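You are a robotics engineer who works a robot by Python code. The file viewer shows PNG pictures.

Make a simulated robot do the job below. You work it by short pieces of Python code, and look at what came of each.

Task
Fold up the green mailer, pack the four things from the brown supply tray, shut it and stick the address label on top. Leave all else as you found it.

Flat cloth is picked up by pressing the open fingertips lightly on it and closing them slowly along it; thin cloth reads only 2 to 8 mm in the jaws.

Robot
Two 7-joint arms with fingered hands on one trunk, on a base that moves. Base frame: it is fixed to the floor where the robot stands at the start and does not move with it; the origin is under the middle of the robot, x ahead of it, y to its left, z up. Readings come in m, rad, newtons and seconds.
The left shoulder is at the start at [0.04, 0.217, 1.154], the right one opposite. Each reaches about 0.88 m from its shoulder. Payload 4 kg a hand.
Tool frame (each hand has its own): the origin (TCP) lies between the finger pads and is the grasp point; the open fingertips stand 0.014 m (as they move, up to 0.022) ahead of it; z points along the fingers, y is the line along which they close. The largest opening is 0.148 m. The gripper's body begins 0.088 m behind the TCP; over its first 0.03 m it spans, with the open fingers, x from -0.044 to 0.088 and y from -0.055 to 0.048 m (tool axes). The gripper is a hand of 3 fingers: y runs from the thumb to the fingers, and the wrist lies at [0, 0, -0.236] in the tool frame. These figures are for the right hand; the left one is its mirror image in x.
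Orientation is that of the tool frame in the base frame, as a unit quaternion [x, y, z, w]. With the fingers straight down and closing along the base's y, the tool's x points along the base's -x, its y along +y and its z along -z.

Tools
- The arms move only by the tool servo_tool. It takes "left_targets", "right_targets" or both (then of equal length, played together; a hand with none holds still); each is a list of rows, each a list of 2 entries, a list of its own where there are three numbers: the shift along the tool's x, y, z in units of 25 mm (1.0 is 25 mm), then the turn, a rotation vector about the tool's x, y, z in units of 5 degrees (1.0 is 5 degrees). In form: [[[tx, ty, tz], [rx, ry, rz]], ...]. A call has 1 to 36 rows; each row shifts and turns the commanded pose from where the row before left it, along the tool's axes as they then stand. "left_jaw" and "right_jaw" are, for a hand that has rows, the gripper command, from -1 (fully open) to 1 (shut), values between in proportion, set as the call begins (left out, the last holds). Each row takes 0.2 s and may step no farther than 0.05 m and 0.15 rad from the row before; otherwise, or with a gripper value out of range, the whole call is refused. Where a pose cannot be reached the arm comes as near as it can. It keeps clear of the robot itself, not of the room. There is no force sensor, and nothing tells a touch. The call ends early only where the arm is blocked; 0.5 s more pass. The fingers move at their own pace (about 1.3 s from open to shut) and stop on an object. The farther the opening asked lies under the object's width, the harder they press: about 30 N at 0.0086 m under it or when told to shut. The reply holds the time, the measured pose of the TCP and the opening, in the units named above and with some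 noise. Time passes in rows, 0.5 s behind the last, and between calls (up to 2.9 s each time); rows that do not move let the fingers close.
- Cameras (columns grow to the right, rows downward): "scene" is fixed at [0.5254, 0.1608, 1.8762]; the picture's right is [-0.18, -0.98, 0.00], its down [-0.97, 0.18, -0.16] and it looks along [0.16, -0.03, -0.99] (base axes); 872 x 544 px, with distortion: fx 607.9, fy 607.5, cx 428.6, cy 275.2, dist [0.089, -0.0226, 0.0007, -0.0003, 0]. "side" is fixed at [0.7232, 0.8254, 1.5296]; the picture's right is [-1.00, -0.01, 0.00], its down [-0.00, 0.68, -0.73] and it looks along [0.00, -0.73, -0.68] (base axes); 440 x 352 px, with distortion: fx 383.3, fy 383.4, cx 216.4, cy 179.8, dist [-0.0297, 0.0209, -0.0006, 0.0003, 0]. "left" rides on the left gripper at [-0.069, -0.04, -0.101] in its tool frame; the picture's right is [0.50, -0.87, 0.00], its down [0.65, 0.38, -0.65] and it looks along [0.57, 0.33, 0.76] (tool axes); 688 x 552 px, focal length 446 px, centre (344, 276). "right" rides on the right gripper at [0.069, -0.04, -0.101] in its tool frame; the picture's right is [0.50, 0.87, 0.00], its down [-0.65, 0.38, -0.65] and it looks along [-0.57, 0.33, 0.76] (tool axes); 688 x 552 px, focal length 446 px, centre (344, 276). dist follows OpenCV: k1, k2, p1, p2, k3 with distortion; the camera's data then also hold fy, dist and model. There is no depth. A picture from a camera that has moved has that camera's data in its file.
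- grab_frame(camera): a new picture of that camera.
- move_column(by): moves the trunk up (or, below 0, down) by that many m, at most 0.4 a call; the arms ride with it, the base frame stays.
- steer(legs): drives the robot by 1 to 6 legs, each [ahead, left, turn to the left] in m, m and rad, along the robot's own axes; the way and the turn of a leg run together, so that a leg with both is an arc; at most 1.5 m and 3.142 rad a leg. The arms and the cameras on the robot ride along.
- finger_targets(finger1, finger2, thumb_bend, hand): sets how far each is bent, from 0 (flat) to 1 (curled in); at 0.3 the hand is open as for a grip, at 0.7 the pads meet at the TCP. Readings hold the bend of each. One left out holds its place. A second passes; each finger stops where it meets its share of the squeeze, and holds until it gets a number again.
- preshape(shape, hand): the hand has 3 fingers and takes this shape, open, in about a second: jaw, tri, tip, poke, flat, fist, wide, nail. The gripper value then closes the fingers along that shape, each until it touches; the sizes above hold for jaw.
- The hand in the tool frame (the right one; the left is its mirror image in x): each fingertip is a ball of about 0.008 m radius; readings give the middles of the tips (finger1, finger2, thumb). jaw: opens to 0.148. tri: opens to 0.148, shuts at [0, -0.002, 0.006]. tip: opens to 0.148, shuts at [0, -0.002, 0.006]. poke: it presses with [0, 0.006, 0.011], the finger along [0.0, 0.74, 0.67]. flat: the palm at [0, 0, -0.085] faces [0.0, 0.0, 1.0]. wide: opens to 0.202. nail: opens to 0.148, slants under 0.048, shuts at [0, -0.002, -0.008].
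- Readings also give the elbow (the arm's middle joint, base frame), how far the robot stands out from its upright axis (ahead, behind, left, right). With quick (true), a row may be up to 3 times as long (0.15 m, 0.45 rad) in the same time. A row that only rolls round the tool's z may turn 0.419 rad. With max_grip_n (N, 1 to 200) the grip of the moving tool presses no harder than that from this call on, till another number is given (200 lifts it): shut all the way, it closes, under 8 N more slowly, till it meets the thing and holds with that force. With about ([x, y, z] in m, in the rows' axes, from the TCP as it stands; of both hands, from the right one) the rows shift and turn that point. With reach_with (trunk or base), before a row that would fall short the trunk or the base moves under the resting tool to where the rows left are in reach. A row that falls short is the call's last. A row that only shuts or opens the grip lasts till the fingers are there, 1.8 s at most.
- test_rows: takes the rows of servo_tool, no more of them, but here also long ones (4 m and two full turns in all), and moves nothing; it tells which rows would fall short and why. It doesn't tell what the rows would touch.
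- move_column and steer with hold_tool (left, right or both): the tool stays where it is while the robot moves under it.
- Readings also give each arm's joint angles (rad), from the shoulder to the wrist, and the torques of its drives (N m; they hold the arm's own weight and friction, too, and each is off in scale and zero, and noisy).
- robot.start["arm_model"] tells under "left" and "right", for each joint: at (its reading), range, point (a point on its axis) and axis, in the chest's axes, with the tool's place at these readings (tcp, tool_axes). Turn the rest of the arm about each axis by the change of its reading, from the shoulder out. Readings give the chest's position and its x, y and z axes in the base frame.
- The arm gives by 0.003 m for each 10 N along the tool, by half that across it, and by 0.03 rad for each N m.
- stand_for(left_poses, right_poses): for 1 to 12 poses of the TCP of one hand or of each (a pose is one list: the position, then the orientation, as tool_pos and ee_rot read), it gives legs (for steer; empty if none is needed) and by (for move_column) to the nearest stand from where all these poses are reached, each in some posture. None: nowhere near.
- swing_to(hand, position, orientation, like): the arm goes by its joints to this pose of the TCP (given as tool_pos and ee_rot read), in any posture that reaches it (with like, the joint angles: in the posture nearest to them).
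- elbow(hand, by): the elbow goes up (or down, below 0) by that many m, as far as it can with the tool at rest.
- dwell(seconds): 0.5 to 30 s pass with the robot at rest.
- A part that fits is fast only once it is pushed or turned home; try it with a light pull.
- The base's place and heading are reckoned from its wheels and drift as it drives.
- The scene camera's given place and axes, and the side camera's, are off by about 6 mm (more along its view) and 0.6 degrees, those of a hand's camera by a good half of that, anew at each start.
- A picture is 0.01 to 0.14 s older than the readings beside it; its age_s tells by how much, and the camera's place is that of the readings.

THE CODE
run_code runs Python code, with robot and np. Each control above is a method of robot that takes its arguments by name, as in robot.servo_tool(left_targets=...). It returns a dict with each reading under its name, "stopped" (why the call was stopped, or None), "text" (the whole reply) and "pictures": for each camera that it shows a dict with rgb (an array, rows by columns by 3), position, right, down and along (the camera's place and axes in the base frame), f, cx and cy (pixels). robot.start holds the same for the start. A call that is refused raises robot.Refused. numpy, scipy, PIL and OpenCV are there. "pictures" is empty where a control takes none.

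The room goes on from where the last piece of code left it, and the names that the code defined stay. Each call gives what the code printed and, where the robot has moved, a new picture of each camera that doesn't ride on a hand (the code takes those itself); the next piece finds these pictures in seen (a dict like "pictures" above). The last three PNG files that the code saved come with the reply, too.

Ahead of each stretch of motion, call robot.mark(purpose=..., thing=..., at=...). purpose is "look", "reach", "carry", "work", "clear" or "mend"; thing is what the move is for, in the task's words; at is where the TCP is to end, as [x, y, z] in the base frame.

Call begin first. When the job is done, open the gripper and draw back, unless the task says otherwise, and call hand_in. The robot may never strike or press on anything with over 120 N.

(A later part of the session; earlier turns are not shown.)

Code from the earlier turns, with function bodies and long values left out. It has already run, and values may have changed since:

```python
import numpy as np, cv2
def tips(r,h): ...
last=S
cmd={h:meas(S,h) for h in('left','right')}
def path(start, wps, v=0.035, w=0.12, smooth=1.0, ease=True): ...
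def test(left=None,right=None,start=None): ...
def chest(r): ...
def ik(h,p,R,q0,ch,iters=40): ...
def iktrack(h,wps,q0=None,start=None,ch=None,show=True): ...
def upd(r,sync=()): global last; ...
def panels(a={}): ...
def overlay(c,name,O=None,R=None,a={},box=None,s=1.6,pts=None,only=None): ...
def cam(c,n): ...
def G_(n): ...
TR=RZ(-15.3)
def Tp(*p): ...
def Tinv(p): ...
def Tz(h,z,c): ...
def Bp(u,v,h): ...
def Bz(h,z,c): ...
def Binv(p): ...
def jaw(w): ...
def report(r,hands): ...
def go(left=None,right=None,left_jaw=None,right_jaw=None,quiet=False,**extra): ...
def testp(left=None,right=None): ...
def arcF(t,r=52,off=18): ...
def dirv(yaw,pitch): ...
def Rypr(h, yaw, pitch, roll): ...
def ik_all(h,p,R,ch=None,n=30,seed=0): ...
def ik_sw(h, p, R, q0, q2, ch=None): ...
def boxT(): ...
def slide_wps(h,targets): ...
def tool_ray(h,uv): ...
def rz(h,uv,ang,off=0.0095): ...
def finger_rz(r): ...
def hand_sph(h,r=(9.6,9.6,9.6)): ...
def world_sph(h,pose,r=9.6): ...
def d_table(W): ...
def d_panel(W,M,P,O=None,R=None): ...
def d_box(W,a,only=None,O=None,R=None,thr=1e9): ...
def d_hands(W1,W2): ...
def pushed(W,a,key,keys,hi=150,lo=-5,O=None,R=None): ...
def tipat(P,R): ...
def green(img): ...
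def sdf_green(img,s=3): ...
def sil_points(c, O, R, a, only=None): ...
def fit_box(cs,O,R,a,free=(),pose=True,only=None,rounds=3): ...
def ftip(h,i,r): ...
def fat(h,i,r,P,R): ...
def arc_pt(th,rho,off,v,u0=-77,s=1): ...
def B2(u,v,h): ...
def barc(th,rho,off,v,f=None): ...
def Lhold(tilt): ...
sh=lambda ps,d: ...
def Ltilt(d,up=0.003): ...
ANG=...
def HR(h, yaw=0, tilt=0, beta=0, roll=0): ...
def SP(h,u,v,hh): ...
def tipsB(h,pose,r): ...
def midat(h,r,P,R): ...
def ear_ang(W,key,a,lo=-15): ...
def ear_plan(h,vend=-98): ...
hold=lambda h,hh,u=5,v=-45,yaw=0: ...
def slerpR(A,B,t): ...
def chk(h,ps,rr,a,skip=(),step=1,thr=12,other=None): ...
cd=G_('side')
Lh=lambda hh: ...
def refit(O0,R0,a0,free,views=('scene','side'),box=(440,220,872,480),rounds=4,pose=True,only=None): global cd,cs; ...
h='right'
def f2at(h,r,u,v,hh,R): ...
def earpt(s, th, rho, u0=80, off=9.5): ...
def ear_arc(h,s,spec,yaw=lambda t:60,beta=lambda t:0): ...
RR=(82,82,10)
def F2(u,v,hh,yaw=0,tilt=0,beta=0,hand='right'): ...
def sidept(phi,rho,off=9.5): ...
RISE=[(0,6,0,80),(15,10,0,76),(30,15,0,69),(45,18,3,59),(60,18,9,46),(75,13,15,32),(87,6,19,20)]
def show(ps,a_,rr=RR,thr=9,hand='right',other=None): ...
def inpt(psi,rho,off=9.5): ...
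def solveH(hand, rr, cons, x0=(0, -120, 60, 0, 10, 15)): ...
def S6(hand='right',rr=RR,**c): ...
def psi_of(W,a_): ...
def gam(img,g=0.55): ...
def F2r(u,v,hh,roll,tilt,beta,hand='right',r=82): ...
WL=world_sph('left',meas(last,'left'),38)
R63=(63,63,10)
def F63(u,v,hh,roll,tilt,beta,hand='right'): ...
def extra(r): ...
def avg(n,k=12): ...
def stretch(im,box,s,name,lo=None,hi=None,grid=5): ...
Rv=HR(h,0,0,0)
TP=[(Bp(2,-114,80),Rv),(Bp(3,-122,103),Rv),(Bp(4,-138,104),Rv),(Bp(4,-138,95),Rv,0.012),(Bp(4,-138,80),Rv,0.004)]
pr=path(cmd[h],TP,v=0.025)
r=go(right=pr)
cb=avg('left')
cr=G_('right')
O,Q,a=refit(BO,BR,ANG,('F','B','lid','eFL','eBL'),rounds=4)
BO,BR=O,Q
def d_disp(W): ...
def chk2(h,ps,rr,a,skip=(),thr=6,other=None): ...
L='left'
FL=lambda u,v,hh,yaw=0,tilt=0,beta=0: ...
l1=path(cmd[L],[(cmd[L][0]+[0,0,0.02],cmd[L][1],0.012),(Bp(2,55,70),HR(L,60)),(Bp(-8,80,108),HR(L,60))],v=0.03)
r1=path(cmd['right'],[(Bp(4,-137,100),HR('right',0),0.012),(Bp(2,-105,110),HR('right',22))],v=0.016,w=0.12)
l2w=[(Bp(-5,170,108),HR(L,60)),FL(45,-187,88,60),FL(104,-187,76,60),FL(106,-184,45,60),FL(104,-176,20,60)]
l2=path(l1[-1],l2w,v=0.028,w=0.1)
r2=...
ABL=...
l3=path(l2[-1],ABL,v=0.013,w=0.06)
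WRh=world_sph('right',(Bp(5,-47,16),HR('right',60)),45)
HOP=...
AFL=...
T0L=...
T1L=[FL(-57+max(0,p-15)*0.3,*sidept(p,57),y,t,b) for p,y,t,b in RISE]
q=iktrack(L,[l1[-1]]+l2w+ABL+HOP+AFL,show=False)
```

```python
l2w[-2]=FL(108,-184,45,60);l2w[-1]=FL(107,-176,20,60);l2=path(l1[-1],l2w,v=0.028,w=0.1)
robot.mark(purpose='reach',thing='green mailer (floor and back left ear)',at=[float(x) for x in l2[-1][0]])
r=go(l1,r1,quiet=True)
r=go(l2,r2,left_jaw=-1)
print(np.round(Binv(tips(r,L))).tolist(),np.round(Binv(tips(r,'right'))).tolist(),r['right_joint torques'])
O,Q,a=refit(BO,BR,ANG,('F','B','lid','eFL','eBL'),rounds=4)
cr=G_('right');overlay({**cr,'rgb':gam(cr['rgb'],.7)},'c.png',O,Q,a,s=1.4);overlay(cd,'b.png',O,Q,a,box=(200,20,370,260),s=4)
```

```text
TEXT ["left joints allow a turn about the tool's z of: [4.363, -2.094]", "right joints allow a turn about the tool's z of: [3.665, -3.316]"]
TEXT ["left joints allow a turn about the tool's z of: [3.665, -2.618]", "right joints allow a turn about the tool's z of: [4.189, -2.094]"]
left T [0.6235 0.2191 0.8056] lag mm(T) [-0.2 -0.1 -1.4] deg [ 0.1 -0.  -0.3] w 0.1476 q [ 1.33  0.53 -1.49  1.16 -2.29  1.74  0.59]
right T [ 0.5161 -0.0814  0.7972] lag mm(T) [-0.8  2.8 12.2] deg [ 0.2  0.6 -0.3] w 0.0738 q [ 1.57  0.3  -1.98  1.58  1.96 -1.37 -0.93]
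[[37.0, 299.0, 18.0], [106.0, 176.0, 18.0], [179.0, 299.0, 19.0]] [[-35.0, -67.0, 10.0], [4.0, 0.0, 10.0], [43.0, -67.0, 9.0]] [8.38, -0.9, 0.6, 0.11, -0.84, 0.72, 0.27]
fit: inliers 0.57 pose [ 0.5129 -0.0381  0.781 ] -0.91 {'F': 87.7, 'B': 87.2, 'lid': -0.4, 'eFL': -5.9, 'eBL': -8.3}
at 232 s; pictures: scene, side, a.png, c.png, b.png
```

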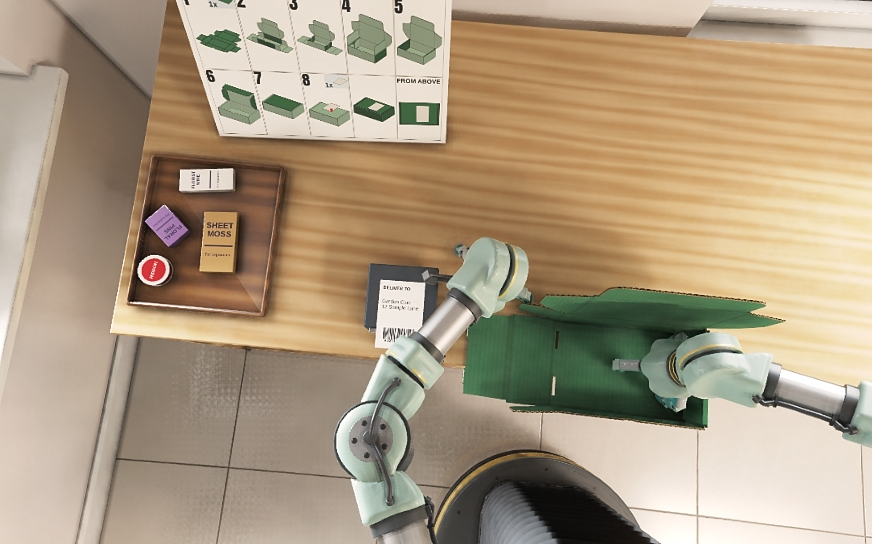

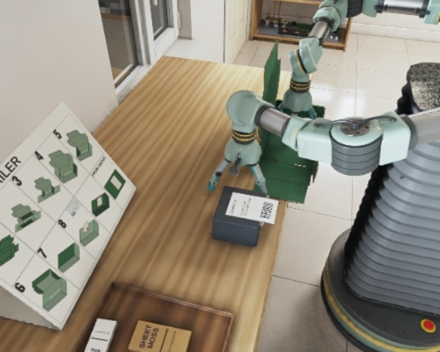

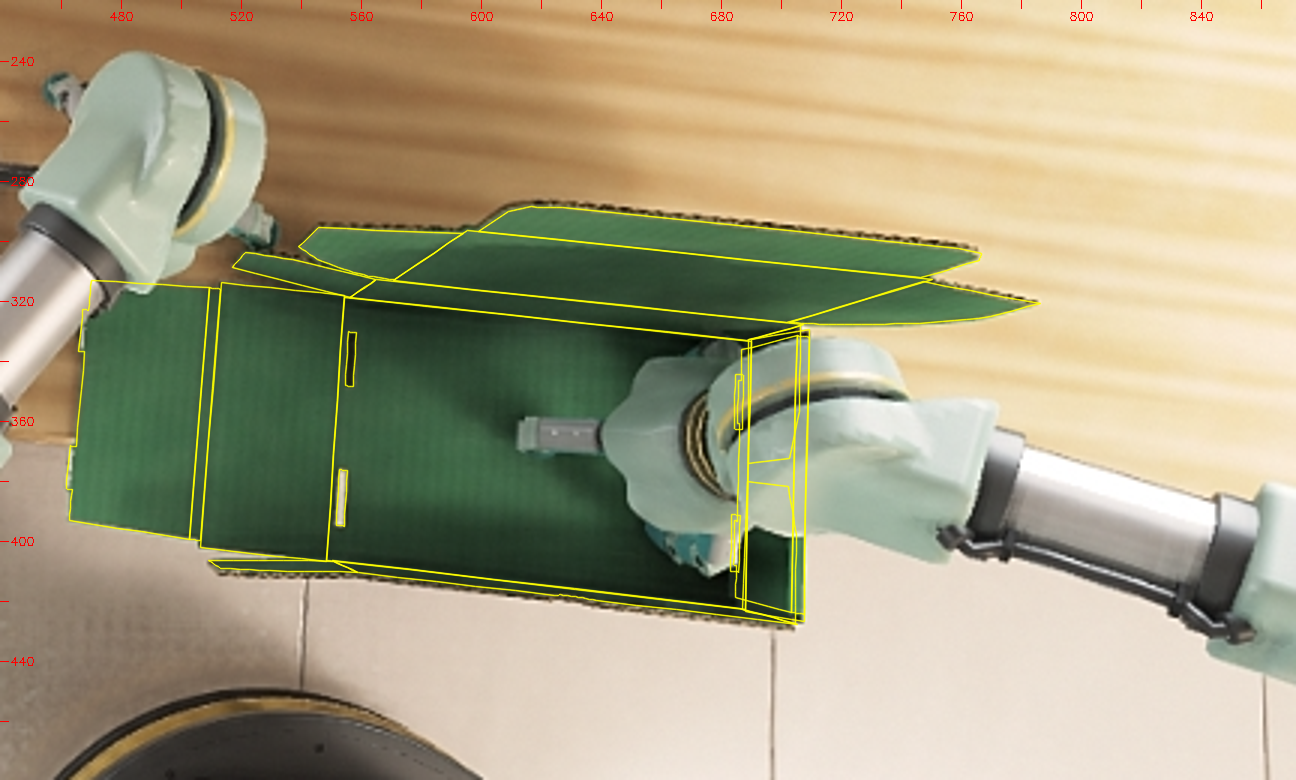

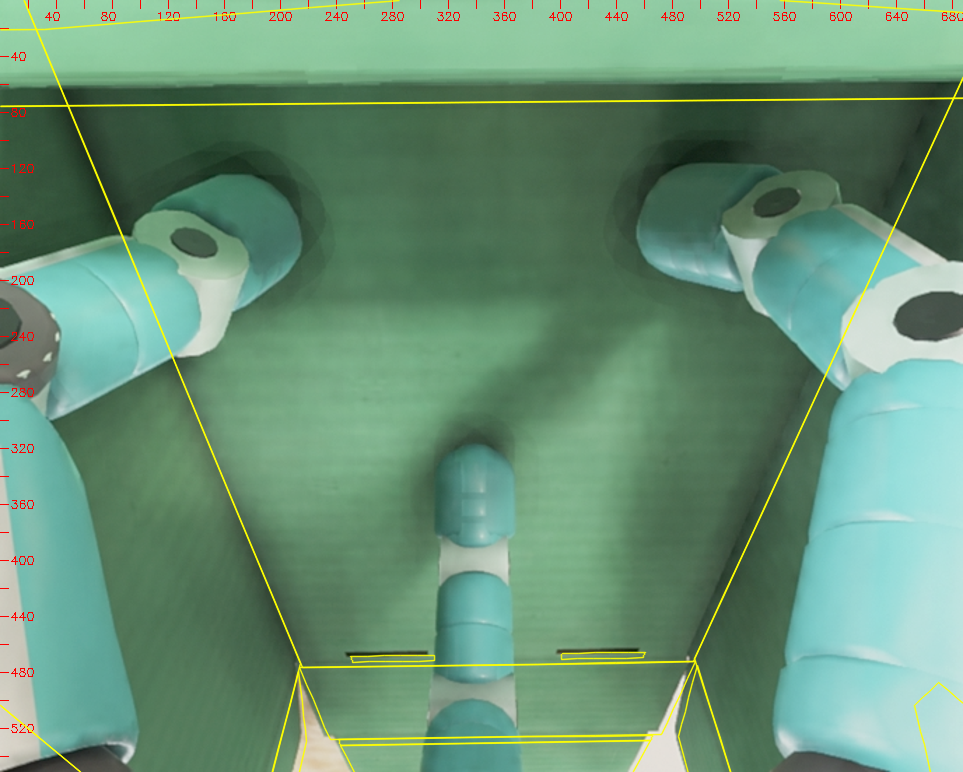

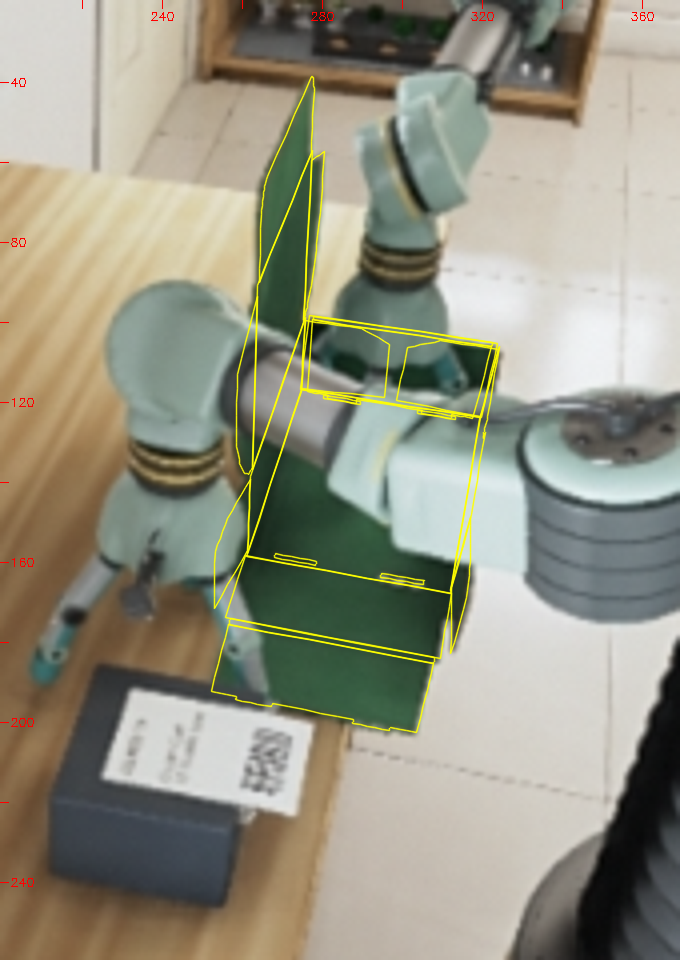

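```python
BO,BR=O,Q;ANG.update(a)
ABL=ear_arc(L,1,[(0,58,20,79),(25,57,20,78),(50,55,22,78),(70,54,24,78),(90,54,25,79),(110,54,26,80),(130,54,26,81),(149,54,26,81)],yaw=lambda t:60-max(0,t-70)*0.19)
l3=path(cmd[L],ABL,v=0.013,w=0.06)
robot.mark(purpose='work',thing='green mailer (back left ear)',at=[float(x) for x in l3[-1][0]])
r=go(left=l3);print(np.round(Binv(tips(r,L))).tolist(),r['left_bend'])
a={**ANG,'eBL':146,'B':85}
cs=G_('scene');cr=G_('right');overlay({**cr,'rgb':gam(cr['rgb'],.7)},'c.png',a=a,box=(60,380,400,552),s=3.5);overlay({**cs,'rgb':gam(cs['rgb'],.7)},'a.png',a=a,box=(480,280,640,420),s=6)
```

```text
TEXT ["left joints allow a turn about the tool's z of: [4.538, -2.094]"]
left T [0.5396 0.1139 0.8131] lag mm(T) [ 0.4 -1.4  0.1] deg [ 0.   0.1 -0.3] w 0.1476 q [ 1.24  0.5  -1.42  1.59 -2.47  1.91  1.22]
[[-54.0, 174.0, 26.0], [45.0, 72.0, 26.0], [83.0, 211.0, 27.0]] [0.3, 0.29, 0.3]
at 236 s; pictures: scene, side, c.png, a.png
```

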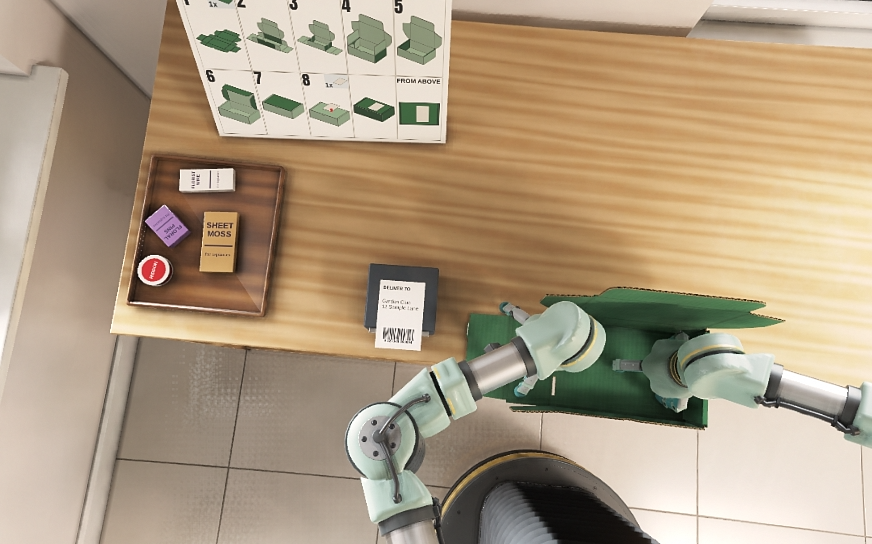

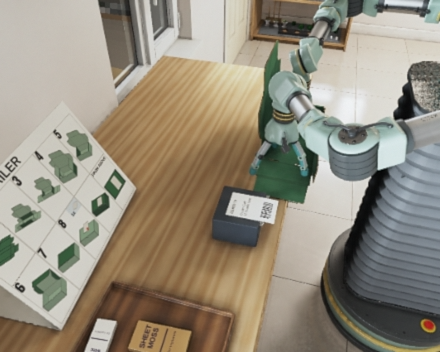

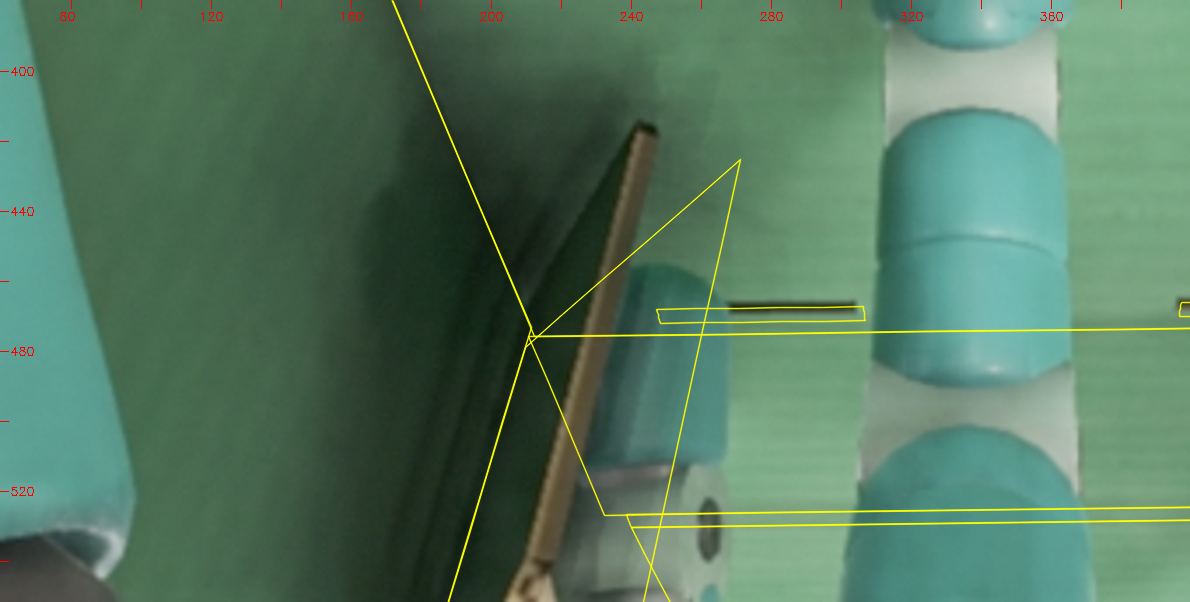

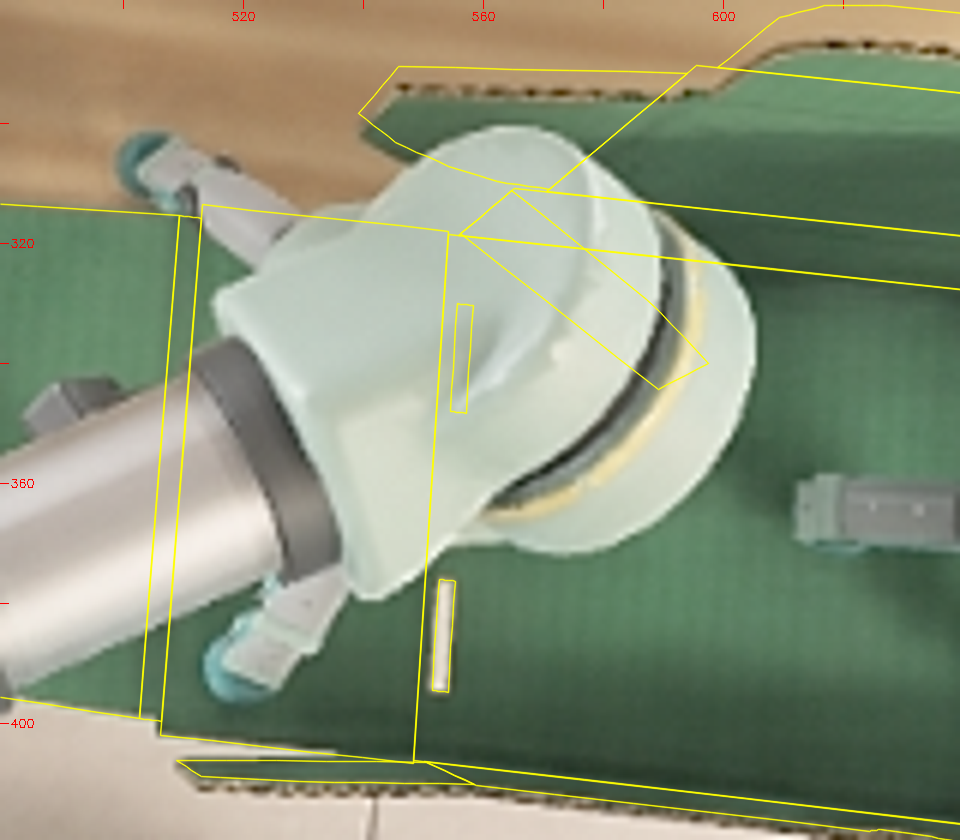

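```python
import inspect
print(last['text'])
for nm,ps in (('HOP',HOP),('AFL',AFL)):
    print(nm)
    for p in ps:
        print(np.round(Binv(p[0]),1), np.round(tipsB('left',p,RR),1).tolist())
cs=G_('scene'); cd=G_('side')
from PIL import Image
Image.fromarray(cs['rgb']).resize((1308,816)).save('s.png')
Image.fromarray(cd['rgb']).resize((1100,880)).save('d.png')
```

```text
time: 236.1
left_tool_pos: [0.5505, -0.0325, 0.8131]
left_ee_rot: [0.859, -0.511, -0.001, 0.0]
left_grip_width: 0.1476
left_shape: jaw
left_bend: [0.3, 0.29, 0.3]
left_fingertips: [[-0.0706, 0.0401, 0.0062], [0.0718, 0.0414, 0.0061], [-0.0004, -0.0831, 0.0053]]
left_joint angles: [1.244, 0.499, -1.415, 1.588, -2.473, 1.909, 1.216]
left_joint torques: [19.32, 1.68, 6.55, 1.64, -0.12, -0.28, 0.12]
left_elbow: [0.4576, 0.2321, 1.0575]
right_tool_pos: [0.4775, -0.2159, 0.7968]
right_ee_rot: [-0.372, 0.928, 0.006, 0.0]
right_grip_width: 0.0745
right_shape: jaw
right_bend: [0.5, 0.5, 0.5]
right_fingertips: [[0.0394, 0.0222, 0.0059], [-0.0392, 0.023, 0.0066], [0.0001, -0.0457, 0.0049]]
right_joint angles: [1.564, 0.298, -1.983, 1.58, 1.953, -1.36, -0.939]
right_joint torques: [8.1, -1.58, 1.28, 0.36, -0.72, 1.19, 0.19]
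right_elbow: [0.3141, -0.4192, 1.1497]
left joints allow a turn about the tool's z of: [4.538, -2.094]
trunk travel left (down, up): [-0.331, 0.175]
robot x, y, heading: [0.0124, -0.0274, -0.269]
stands out: [0.592, 0.276, 0.436, 0.371]
chest position: [0.0141, -0.0258, 1.1608]
chest axes: [[0.9639, -0.2661, -0.0019], [0.2661, 0.9639, 0.0002], [0.0018, -0.0007, 1.0]]
HOP
[ 18.3 200.2  32. ] [[-58.0, 231.0, 26.0], [30.0, 119.0, 26.0], [26.0, 206.0, 26.0]]
[ 11.8 232.9  42. ] [[-61.0, 271.0, 36.0], [15.0, 151.0, 36.0], [20.0, 238.0, 36.0]]
[-33.2 254.9  78. ] [[-106.0, 293.0, 72.0], [-30.0, 173.0, 72.0], [-25.0, 260.0, 72.0]]
[-81.  260.8  88. ] [[-155.0, 297.0, 82.0], [-75.0, 179.0, 82.0], [-73.0, 266.0, 82.0]]
[-112.9  260.5   76. ] [[-188.0, 294.0, 70.0], [-104.0, 179.0, 70.0], [-105.0, 266.0, 70.0]]
[-114.9  258.4   22. ] [[-191.0, 289.0, 11.0], [-103.0, 177.0, 21.0], [-107.0, 264.0, 16.0]]
AFL
[-100.4  256.4   21. ] [[-176.0, 287.0, 10.0], [-89.0, 175.0, 20.0], [-92.0, 262.0, 15.0]]
[-68.6 254.6  24.1] [[-142.0, 290.0, 16.0], [-63.0, 173.0, 20.0], [-60.0, 260.0, 18.0]]
[-42.3 241.6  28. ] [[-113.0, 283.0, 22.0], [-42.0, 160.0, 22.0], [-34.0, 247.0, 22.0]]
[-26.3 226.2  30. ] [[-95.0, 271.0, 24.0], [-31.0, 144.0, 24.0], [-17.0, 231.0, 24.0]]
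[-16.2 208.   31. ] [[-82.0, 257.0, 25.0], [-25.0, 126.0, 25.0], [-7.0, 212.0, 25.0]]
[-12.7 188.3  32. ] [[-76.0, 241.0, 26.0], [-26.0, 107.0, 26.0], [-3.0, 192.0, 26.0]]
[-15.7 169.5  32. ] [[-76.0, 225.0, 26.0], [-34.0, 90.0, 26.0], [-6.0, 172.0, 26.0]]
[-23.5 153.8  32. ] [[-80.0, 213.0, 26.0], [-46.0, 75.0, 26.0], [-14.0, 156.0, 26.0]]
at 236 s; pictures: s.png, d.png
```

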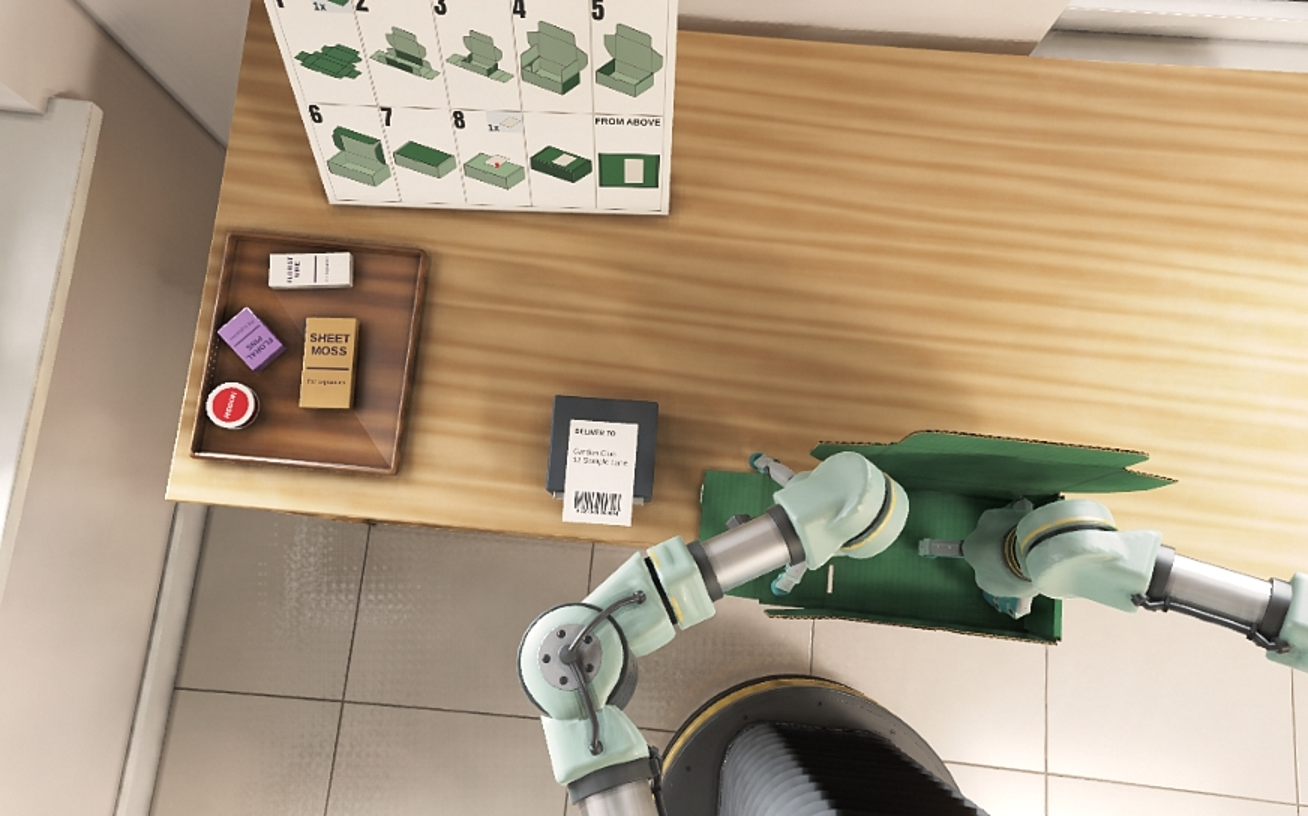

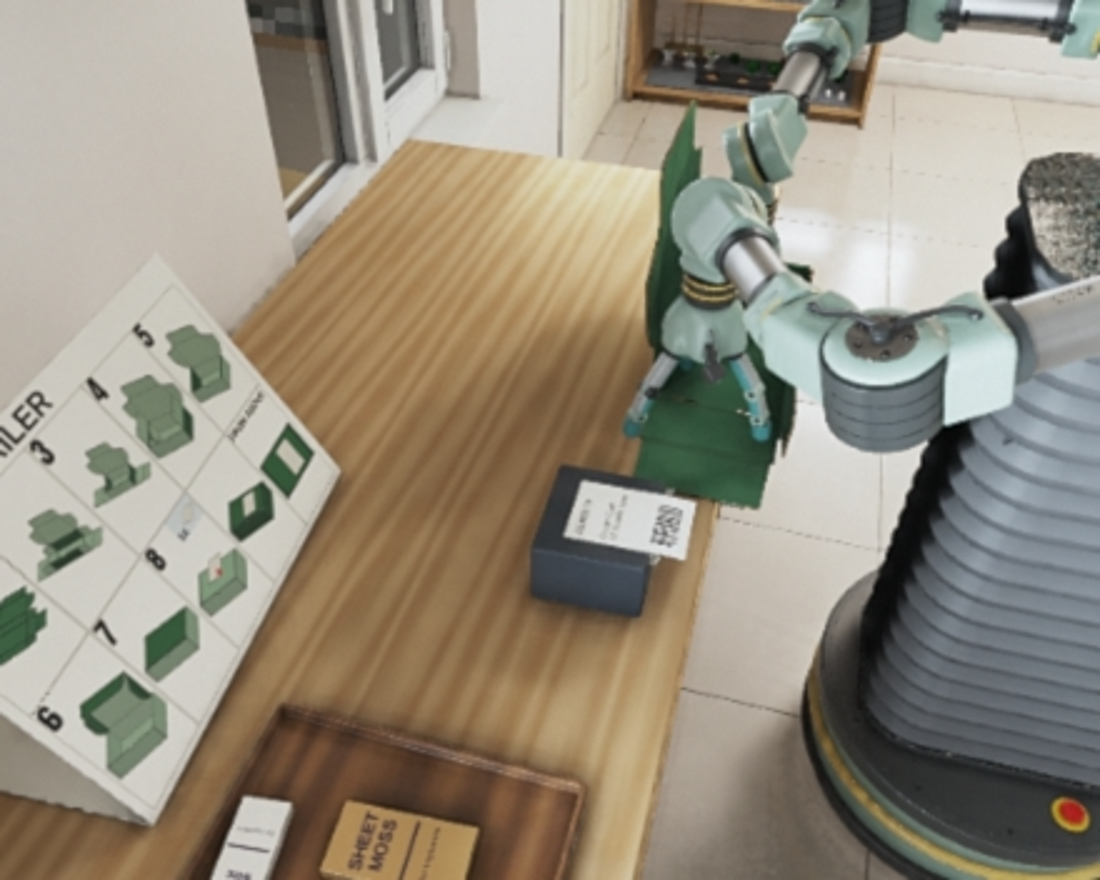

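```python
print(testp(left=path(cmd[L],HOP+AFL,0.03,0.1)))
robot.mark(purpose='work',thing='green mailer (hold the back-left ear so its crease sets)',at=list(map(float,cmd[L][0])))
upd(robot.dwell(seconds=4.5))
robot.mark(purpose='reach',thing='green mailer (front-left ear)',at=list(map(float,HOP[-1][0])))
r=go(left=path(cmd[L],[(*HOP[0],0.022)]+HOP[1:],0.03,0.1))
O,Q,a=refit(BO,BR,{**ANG,'eBL':82},['eBL','eFL','F','B','lid'])
print(last['time'])
```

```text
every row is in reach
TEXT ["left joints allow a turn about the tool's z of: [4.887, -2.094]"]
left T [0.4004 0.2238 0.8029] lag mm(T) [-1.7  1.7 -0.1] deg [-0.1  0.1 -0.3] w 0.1477 q [ 1.08  0.98 -1.39  2.2  -2.5   1.78  1.29]
fit: inliers 0.66 pose [ 0.5132 -0.0377  0.781 ] -0.87 {'eBL': 82.0, 'eFL': 0.9, 'F': 87.8, 'B': 87.1, 'lid': -0.3}
243.3
at 243 s; pictures: scene, side, a.png
```

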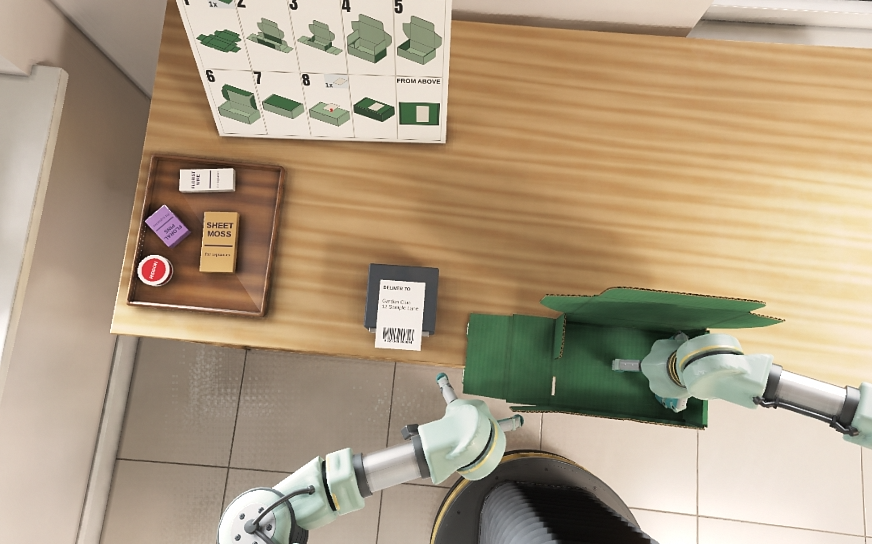

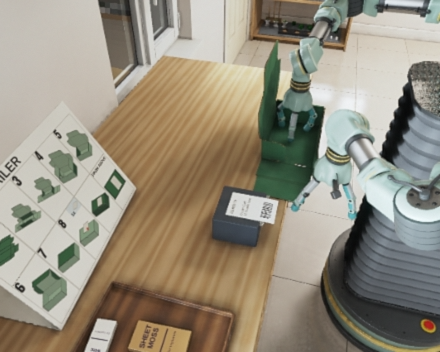

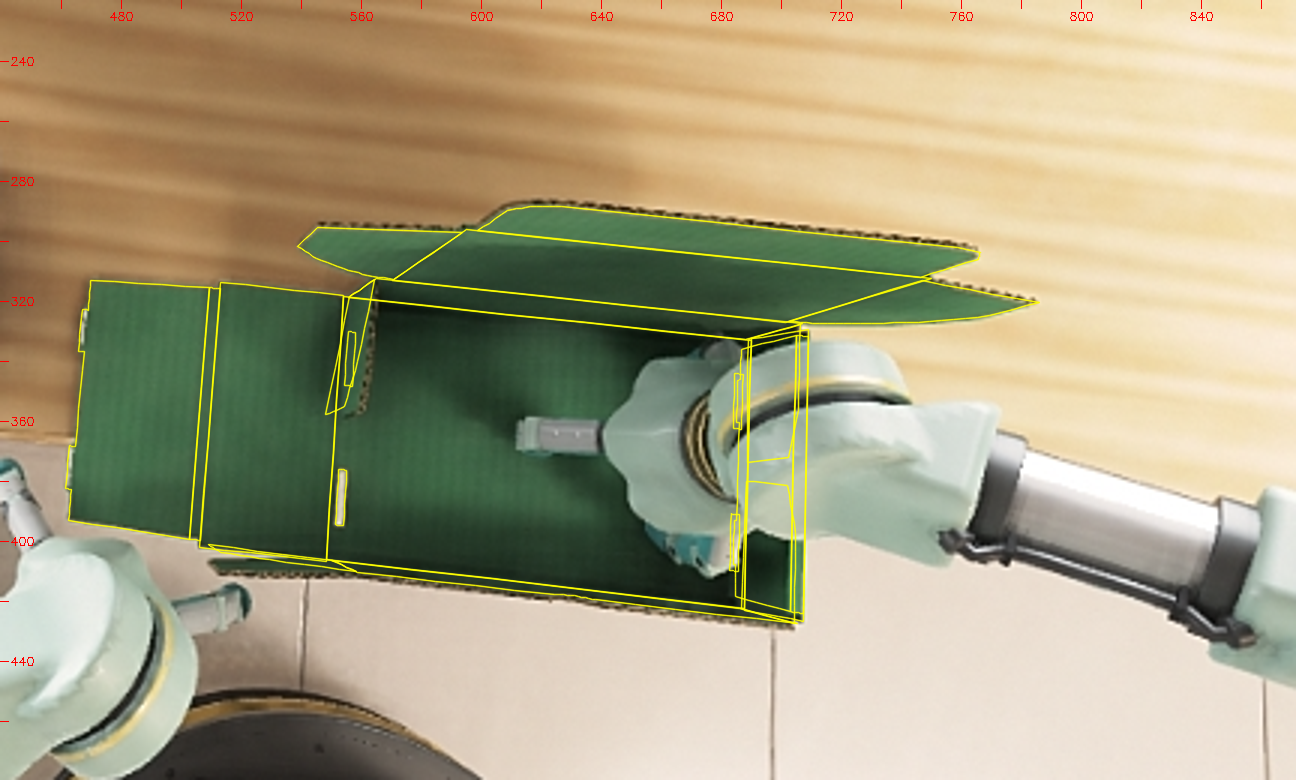

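```python
cr=avg('right',6);cr['rgb']=cr['rgb'].astype(np.uint8)
a={**ANG,'eBL':88,'eFL':-7}
overlay(cr,'b.png',BO,BR,a,s=1.8)
cs=avg('scene',10);cs['rgb']=gam(cs['rgb'].astype(np.uint8)) if False else cs['rgb'].astype(np.uint8)
overlay(cs,'a.png',BO,BR,a,box=(490,290,620,430),s=7)
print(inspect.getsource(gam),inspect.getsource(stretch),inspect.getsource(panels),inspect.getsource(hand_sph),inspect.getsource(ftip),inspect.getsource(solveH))
```

```text
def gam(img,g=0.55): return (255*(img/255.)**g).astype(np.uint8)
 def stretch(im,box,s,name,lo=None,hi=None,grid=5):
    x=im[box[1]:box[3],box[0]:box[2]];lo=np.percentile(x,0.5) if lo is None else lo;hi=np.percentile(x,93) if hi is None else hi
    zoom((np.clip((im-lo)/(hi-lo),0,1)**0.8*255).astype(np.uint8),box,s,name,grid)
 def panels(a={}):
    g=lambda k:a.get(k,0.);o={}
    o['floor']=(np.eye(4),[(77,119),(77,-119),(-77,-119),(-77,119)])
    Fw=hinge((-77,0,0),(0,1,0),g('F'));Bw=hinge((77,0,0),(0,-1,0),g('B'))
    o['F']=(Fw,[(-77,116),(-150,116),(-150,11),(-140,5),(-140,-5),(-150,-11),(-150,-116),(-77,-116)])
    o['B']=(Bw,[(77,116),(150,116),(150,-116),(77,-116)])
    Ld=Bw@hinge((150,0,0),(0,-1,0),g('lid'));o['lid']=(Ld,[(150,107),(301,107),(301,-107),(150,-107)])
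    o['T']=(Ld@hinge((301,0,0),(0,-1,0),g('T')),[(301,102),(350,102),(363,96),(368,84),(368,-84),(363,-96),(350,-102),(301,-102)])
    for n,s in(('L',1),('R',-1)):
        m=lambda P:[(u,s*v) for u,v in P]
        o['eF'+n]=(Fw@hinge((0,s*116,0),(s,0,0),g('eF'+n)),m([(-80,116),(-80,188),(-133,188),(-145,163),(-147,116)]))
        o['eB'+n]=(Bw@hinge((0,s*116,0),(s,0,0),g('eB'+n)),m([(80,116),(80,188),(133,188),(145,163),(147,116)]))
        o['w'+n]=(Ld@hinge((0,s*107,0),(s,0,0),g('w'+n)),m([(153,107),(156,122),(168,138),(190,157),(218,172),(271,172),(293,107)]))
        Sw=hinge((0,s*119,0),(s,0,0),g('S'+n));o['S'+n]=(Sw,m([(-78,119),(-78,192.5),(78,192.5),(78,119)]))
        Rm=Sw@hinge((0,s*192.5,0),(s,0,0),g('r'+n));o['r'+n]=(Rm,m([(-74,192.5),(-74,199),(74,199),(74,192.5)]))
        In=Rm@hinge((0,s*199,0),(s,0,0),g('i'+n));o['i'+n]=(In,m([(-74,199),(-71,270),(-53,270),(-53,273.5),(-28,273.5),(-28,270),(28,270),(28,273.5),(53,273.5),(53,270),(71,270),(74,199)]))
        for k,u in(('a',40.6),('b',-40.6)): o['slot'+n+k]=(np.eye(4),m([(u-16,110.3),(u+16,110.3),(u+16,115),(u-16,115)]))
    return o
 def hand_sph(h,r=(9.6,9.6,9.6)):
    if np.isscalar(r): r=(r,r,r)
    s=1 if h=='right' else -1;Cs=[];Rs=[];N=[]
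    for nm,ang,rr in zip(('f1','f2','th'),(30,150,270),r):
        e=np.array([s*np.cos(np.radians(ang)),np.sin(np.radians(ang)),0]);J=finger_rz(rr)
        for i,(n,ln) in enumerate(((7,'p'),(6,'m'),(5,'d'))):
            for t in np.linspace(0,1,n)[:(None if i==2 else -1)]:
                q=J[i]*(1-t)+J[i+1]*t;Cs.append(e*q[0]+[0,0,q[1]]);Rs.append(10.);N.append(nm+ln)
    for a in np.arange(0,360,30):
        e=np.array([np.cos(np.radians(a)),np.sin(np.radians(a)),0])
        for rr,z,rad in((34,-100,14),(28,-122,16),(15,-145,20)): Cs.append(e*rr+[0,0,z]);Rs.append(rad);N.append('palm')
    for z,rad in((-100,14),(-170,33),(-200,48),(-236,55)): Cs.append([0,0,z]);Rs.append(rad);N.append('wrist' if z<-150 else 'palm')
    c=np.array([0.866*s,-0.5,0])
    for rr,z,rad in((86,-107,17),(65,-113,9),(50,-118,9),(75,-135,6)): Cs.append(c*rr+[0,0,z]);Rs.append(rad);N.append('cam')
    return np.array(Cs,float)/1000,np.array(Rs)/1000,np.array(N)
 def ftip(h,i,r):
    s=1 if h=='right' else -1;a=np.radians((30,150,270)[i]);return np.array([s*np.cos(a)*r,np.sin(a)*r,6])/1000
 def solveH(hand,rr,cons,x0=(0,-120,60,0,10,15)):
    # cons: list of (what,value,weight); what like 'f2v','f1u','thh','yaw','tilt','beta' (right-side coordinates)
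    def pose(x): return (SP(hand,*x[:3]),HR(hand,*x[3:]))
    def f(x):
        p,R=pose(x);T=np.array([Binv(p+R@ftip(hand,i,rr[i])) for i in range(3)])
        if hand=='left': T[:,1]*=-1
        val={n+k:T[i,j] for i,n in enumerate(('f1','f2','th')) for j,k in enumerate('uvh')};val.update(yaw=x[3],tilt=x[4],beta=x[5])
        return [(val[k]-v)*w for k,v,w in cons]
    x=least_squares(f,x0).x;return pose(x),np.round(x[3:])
at 243 s; pictures: b.png, a.png
```

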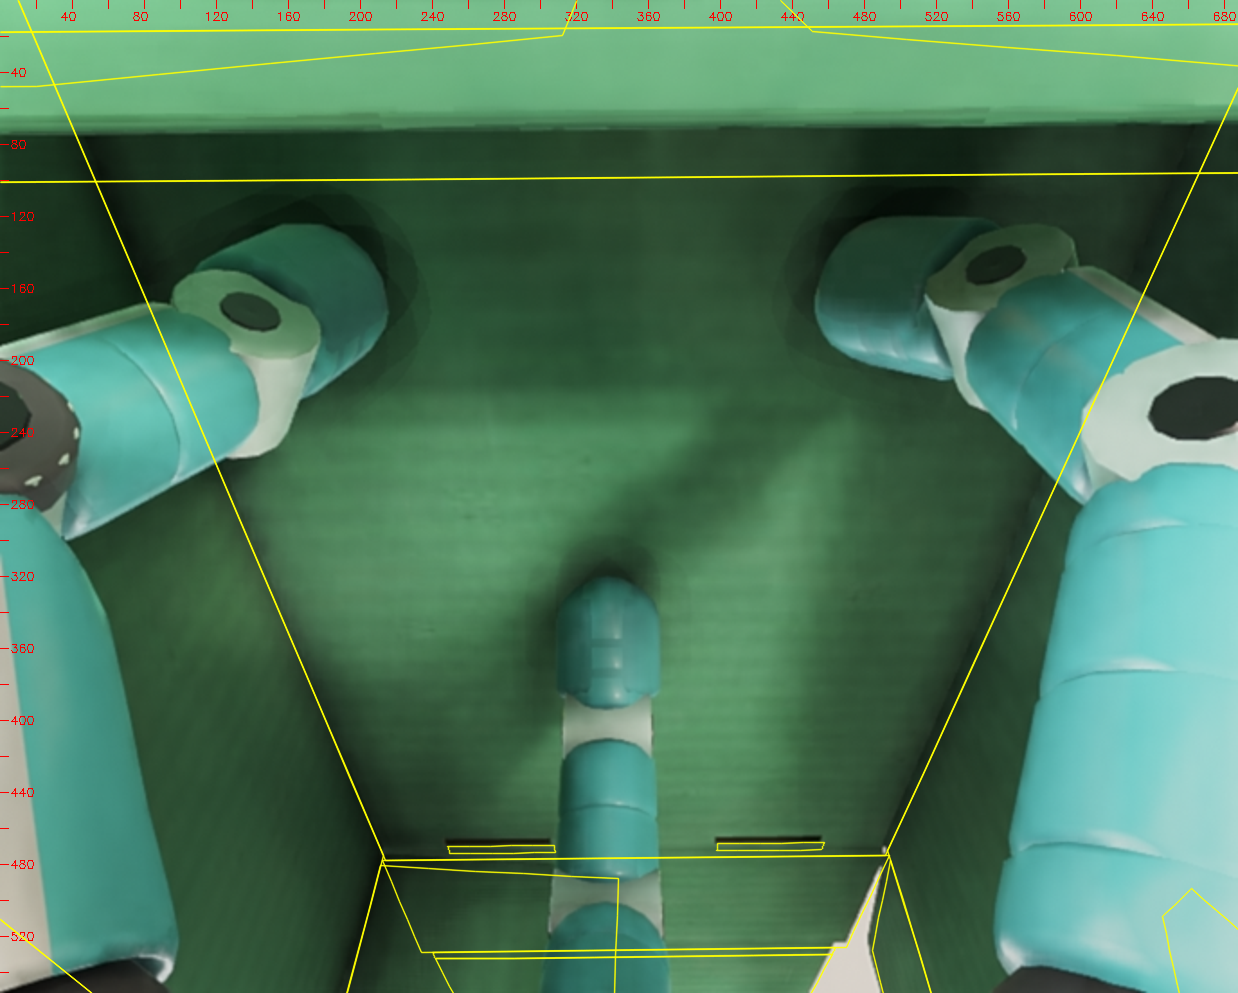

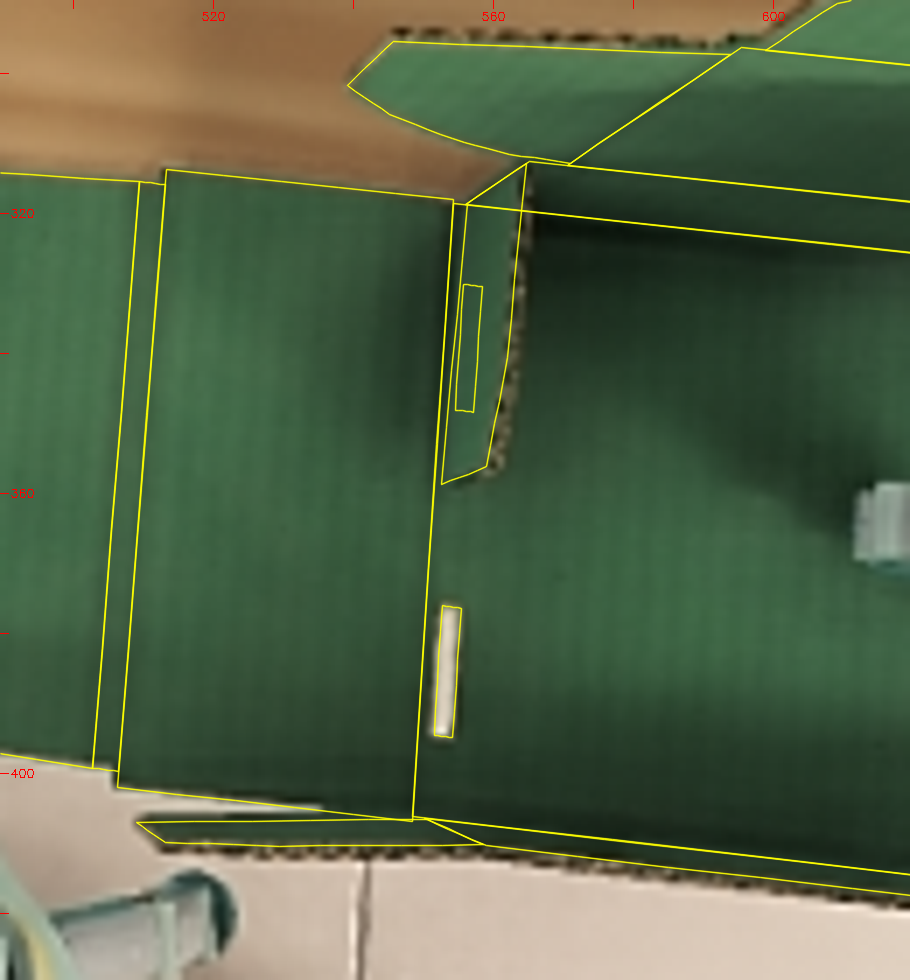

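```python
ANG.update(eBL=89,eFL=-7)
print(np.round(finger_rz(63)).tolist(),np.round(finger_rz(82)).tolist(),np.round(finger_rz(10)).tolist())
print([j['range'] for j in robot.start['arm_model']['left']['joints']] if 'joints' in robot.start['arm_model']['left'] else robot.start['arm_model']['left'])
aE={**ANG,'eFL':86}
qA=iktrack(L,AFL,show=False);print(np.round(qA,2))
def FL6(u,v,hh,yaw=0,tilt=0,beta=0,r=63,roll=0): return f2at(L,r,u,v,hh,HR(L,yaw,tilt,beta,roll))
for yaw,tilt,beta,roll in [(15,70,0,0),(30,70,0,0),(45,70,0,0),(45,60,0,0),(30,60,0,-30),(45,60,0,-30),(45,70,0,-30),(60,60,0,0),(30,70,0,-30),(15,75,0,-30),(30,55,0,0),(45,50,0,0),(45,50,0,-30)]:
    ps=FL6(-58,-168,-24,yaw,tilt,beta,63,roll);W=world_sph(L,ps,R63)
    mid=FL6(-120,-190,30,(yaw+60)/2,tilt*0.6,beta,63,roll/2)
    q=qA.copy();st=AFL[-1];worst=0
    for wp in (mid,ps):
        for p,R in path(st,[wp],0.04,0.15,0.01): q,e,P=ik(L,p,R,q,chest(last));worst=max(worst,e)
        st=wp
    print((yaw,tilt,beta,roll),tipsB(L,ps,R63).astype(int).tolist(),d_box(W,aE,['SL','rL','iL']),d_table(W),d_disp(W),np.round(q,2),round(worst,3),np.round(Tinv(P[3]),2))
```

```text
[[36.0, -92.0], [64.0, -44.0], [67.0, -13.0], [64.0, 6.0]] [[36.0, -92.0], [66.0, -45.0], [78.0, -13.0], [83.0, 6.0]] [[36.0, -92.0], [43.0, -39.0], [25.0, -10.0], [11.0, 6.0]]
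{'at': [1.81619, 0.82711, -1.6263, 1.77936, -2.0656, 2.0347, -1.29591], 'range': [[-1.15192, 2.96706], [-0.40143, 2.56563], [-2.56563, 2.56563], [0.03491, 2.51327], [-2.86234, 2.86234], [-2.86234, 2.86234], [-3.00197, 3.00197]], 'point': [[0.0348, 0.146, 0.001], [0.0348, 0.2162, 0.0011], [0.1066, 0.2968, 0.0194], [0.2962, 0.4647, 0.0661], [0.371, 0.4098, 0.0799], [0.4795, 0.2561, 0.0969], [0.4799, 0.256, 0.0419]], 'axis': [[0.0, -1.0, -0.0003], [-0.2473, -0.0003, 0.9689], [-0.656, -0.7359, -0.1677], [0.2074, 0.0379, -0.9775], [-0.5742, 0.8137, -0.0903], [0.2311, 0.8335, 0.5019], [-0.0083, 0.0002, 1.0]], 'slides': [False, False, False, False, False, False, False], 'tcp': [0.4814, 0.256, -0.1387], 'tool_axes': [[-1.0, 0.0003, -0.0083], [0.0003, 1.0, -0.0002], [0.0083, -0.0002, -1.0]]}
[ 1.27  0.56 -1.51  1.77 -2.42  1.84  0.86]
(15, 70, 0, 0) [[-163, 196, -24], [-58, 168, -24], [-107, 196, -63]] {'SL': (-0.3, 'f2m'), 'rL': (-2.3, 'f2m'), 'iL': (-11.0, 'palm')} (-15.1, 'wrist') -2 [ 0.58  0.76 -0.99  1.16 -1.38  1.68  0.69] 0.0 [0.23 0.43 0.94]
(30, 70, 0, 0) [[-153, 223, -24], [-58, 168, -24], [-98, 208, -63]] {'SL': (-1.2, 'f2m'), 'rL': (-3.4, 'f2m'), 'iL': (-13.5, 'palm')} (-28.1, 'wrist') -43 [ 0.82  0.61 -1.26  0.8  -1.52  2.07  0.27] 0.0 [0.29 0.38 0.96]
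(45, 70, 0, 0) [[-135, 245, -24], [-58, 168, -24], [-87, 217, -63]] {'SL': (-3.6, 'f2m'), 'rL': (-6.3, 'f2m'), 'iL': (-14.0, 'palm')} (-45.6, 'palm') -55 [ 1.    0.3  -1.76  0.19 -1.78  2.68 -0.55] 0.008 [0.35 0.27 0.97]
(45, 60, 0, 0) [[-135, 245, -24], [-58, 168, -24], [-82, 221, -60]] {'SL': (-9.0, 'f2m'), 'rL': (-10.0, 'f2m'), 'iL': (-12.3, 'palm')} (-34.8, 'palm') -55 [ 1.    0.52 -1.47  0.71 -1.7   2.19  0.07] 0.0 [0.34 0.35 0.99]
(30, 60, 0, -30) [[-126, 239, -71], [-58, 168, -24], [-65, 209, -79]] {'SL': (-7.5, 'f2m'), 'rL': (-9.4, 'f2m'), 'iL': (-13.1, 'palm')} (-41.4, 'palm') -55 [ 0.88  0.59 -1.3   0.8  -1.57  1.93 -0.15] 0.0 [0.31 0.37 0.97]
(45, 60, 0, -30) [[-106, 254, -71], [-58, 168, -24], [-54, 209, -79]] {'SL': (-9.4, 'f2m'), 'rL': (-10.0, 'f2m'), 'iL': (-13.1, 'palm')} (-56.0, 'thp') -55 [ 1.03  0.27 -1.66  0.19 -1.74  2.4  -0.84] 0.006 [0.36 0.26 0.98]
(45, 70, 0, -30) [[-112, 248, -75], [-58, 168, -24], [-61, 202, -83]] {'SL': (-4.0, 'f2m'), 'rL': (-6.6, 'f2m'), 'iL': (-9.5, 'palm')} (-67.3, 'palm') -55 [ 1.    0.22 -1.9   0.05 -1.6   2.63 -1.08] 0.031 [0.36 0.25 0.96]
(60, 60, 0, 0) [[-113, 262, -24], [-58, 168, -24], [-67, 226, -60]] {'SL': (-10.0, 'f2m'), 'rL': (-6.2, 'f2p'), 'iL': (-15.4, 'palm')} (-44.5, 'thp') -46 [ 1.1   0.2  -1.94  0.14 -1.86  2.65 -0.69] 0.01 [0.37 0.24 0.99]
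(30, 70, 0, -30) [[-131, 231, -75], [-58, 168, -24], [-70, 200, -83]] {'SL': (-1.8, 'f2m'), 'rL': (-3.9, 'f2m'), 'iL': (-8.8, 'palm')} (-49.8, 'wrist') -55 [ 0.92  0.36 -1.47  0.25 -1.59  2.35 -0.68] 0.0 [0.34 0.3  0.95]
(15, 75, 0, -30) [[-146, 206, -77], [-58, 168, -24], [-79, 191, -85]] {'SL': (1.5, 'f2m'), 'rL': (0.2, 'f2m'), 'iL': (-2.9, 'f2m')} (-56.2, 'wrist') -4 [ 0.68  0.61 -1.1   0.78 -1.35  1.88 -0.13] 0.0 [0.27 0.38 0.93]
(30, 55, 0, 0) [[-153, 223, -24], [-58, 168, -24], [-93, 216, -58]] {'SL': (-9.3, 'f2m'), 'rL': (-10.0, 'f2m'), 'iL': (-7.6, 'f2m')} (-13.9, 'palm') -47 [ 0.81  0.74 -1.17  1.18 -1.63  1.8   0.66] 0.0 [0.27 0.42 0.97]
(45, 50, 0, 0) [[-135, 245, -24], [-58, 168, -24], [-78, 225, -56]] {'SL': (-10.0, 'f2m'), 'rL': (-4.4, 'f2m'), 'iL': (-7.0, 'palm')} (-19.7, 'thp') -35 [ 0.99  0.63 -1.37  1.02 -1.76  1.98  0.39] 0.0 [0.32 0.39 1.  ]
(45, 50, 0, -30) [[-100, 260, -66], [-58, 168, -24], [-48, 215, -72]] {'SL': (-10.0, 'f2m'), 'rL': (-3.9, 'f2m'), 'iL': (-11.7, 'palm')} (-50.5, 'cam') -39 [ 1.04  0.5  -1.48  0.74 -1.72  2.01 -0.3 ] 0.0 [0.35 0.34 1.  ]
at 243 s; pictures: none, as the robot has not moved
```

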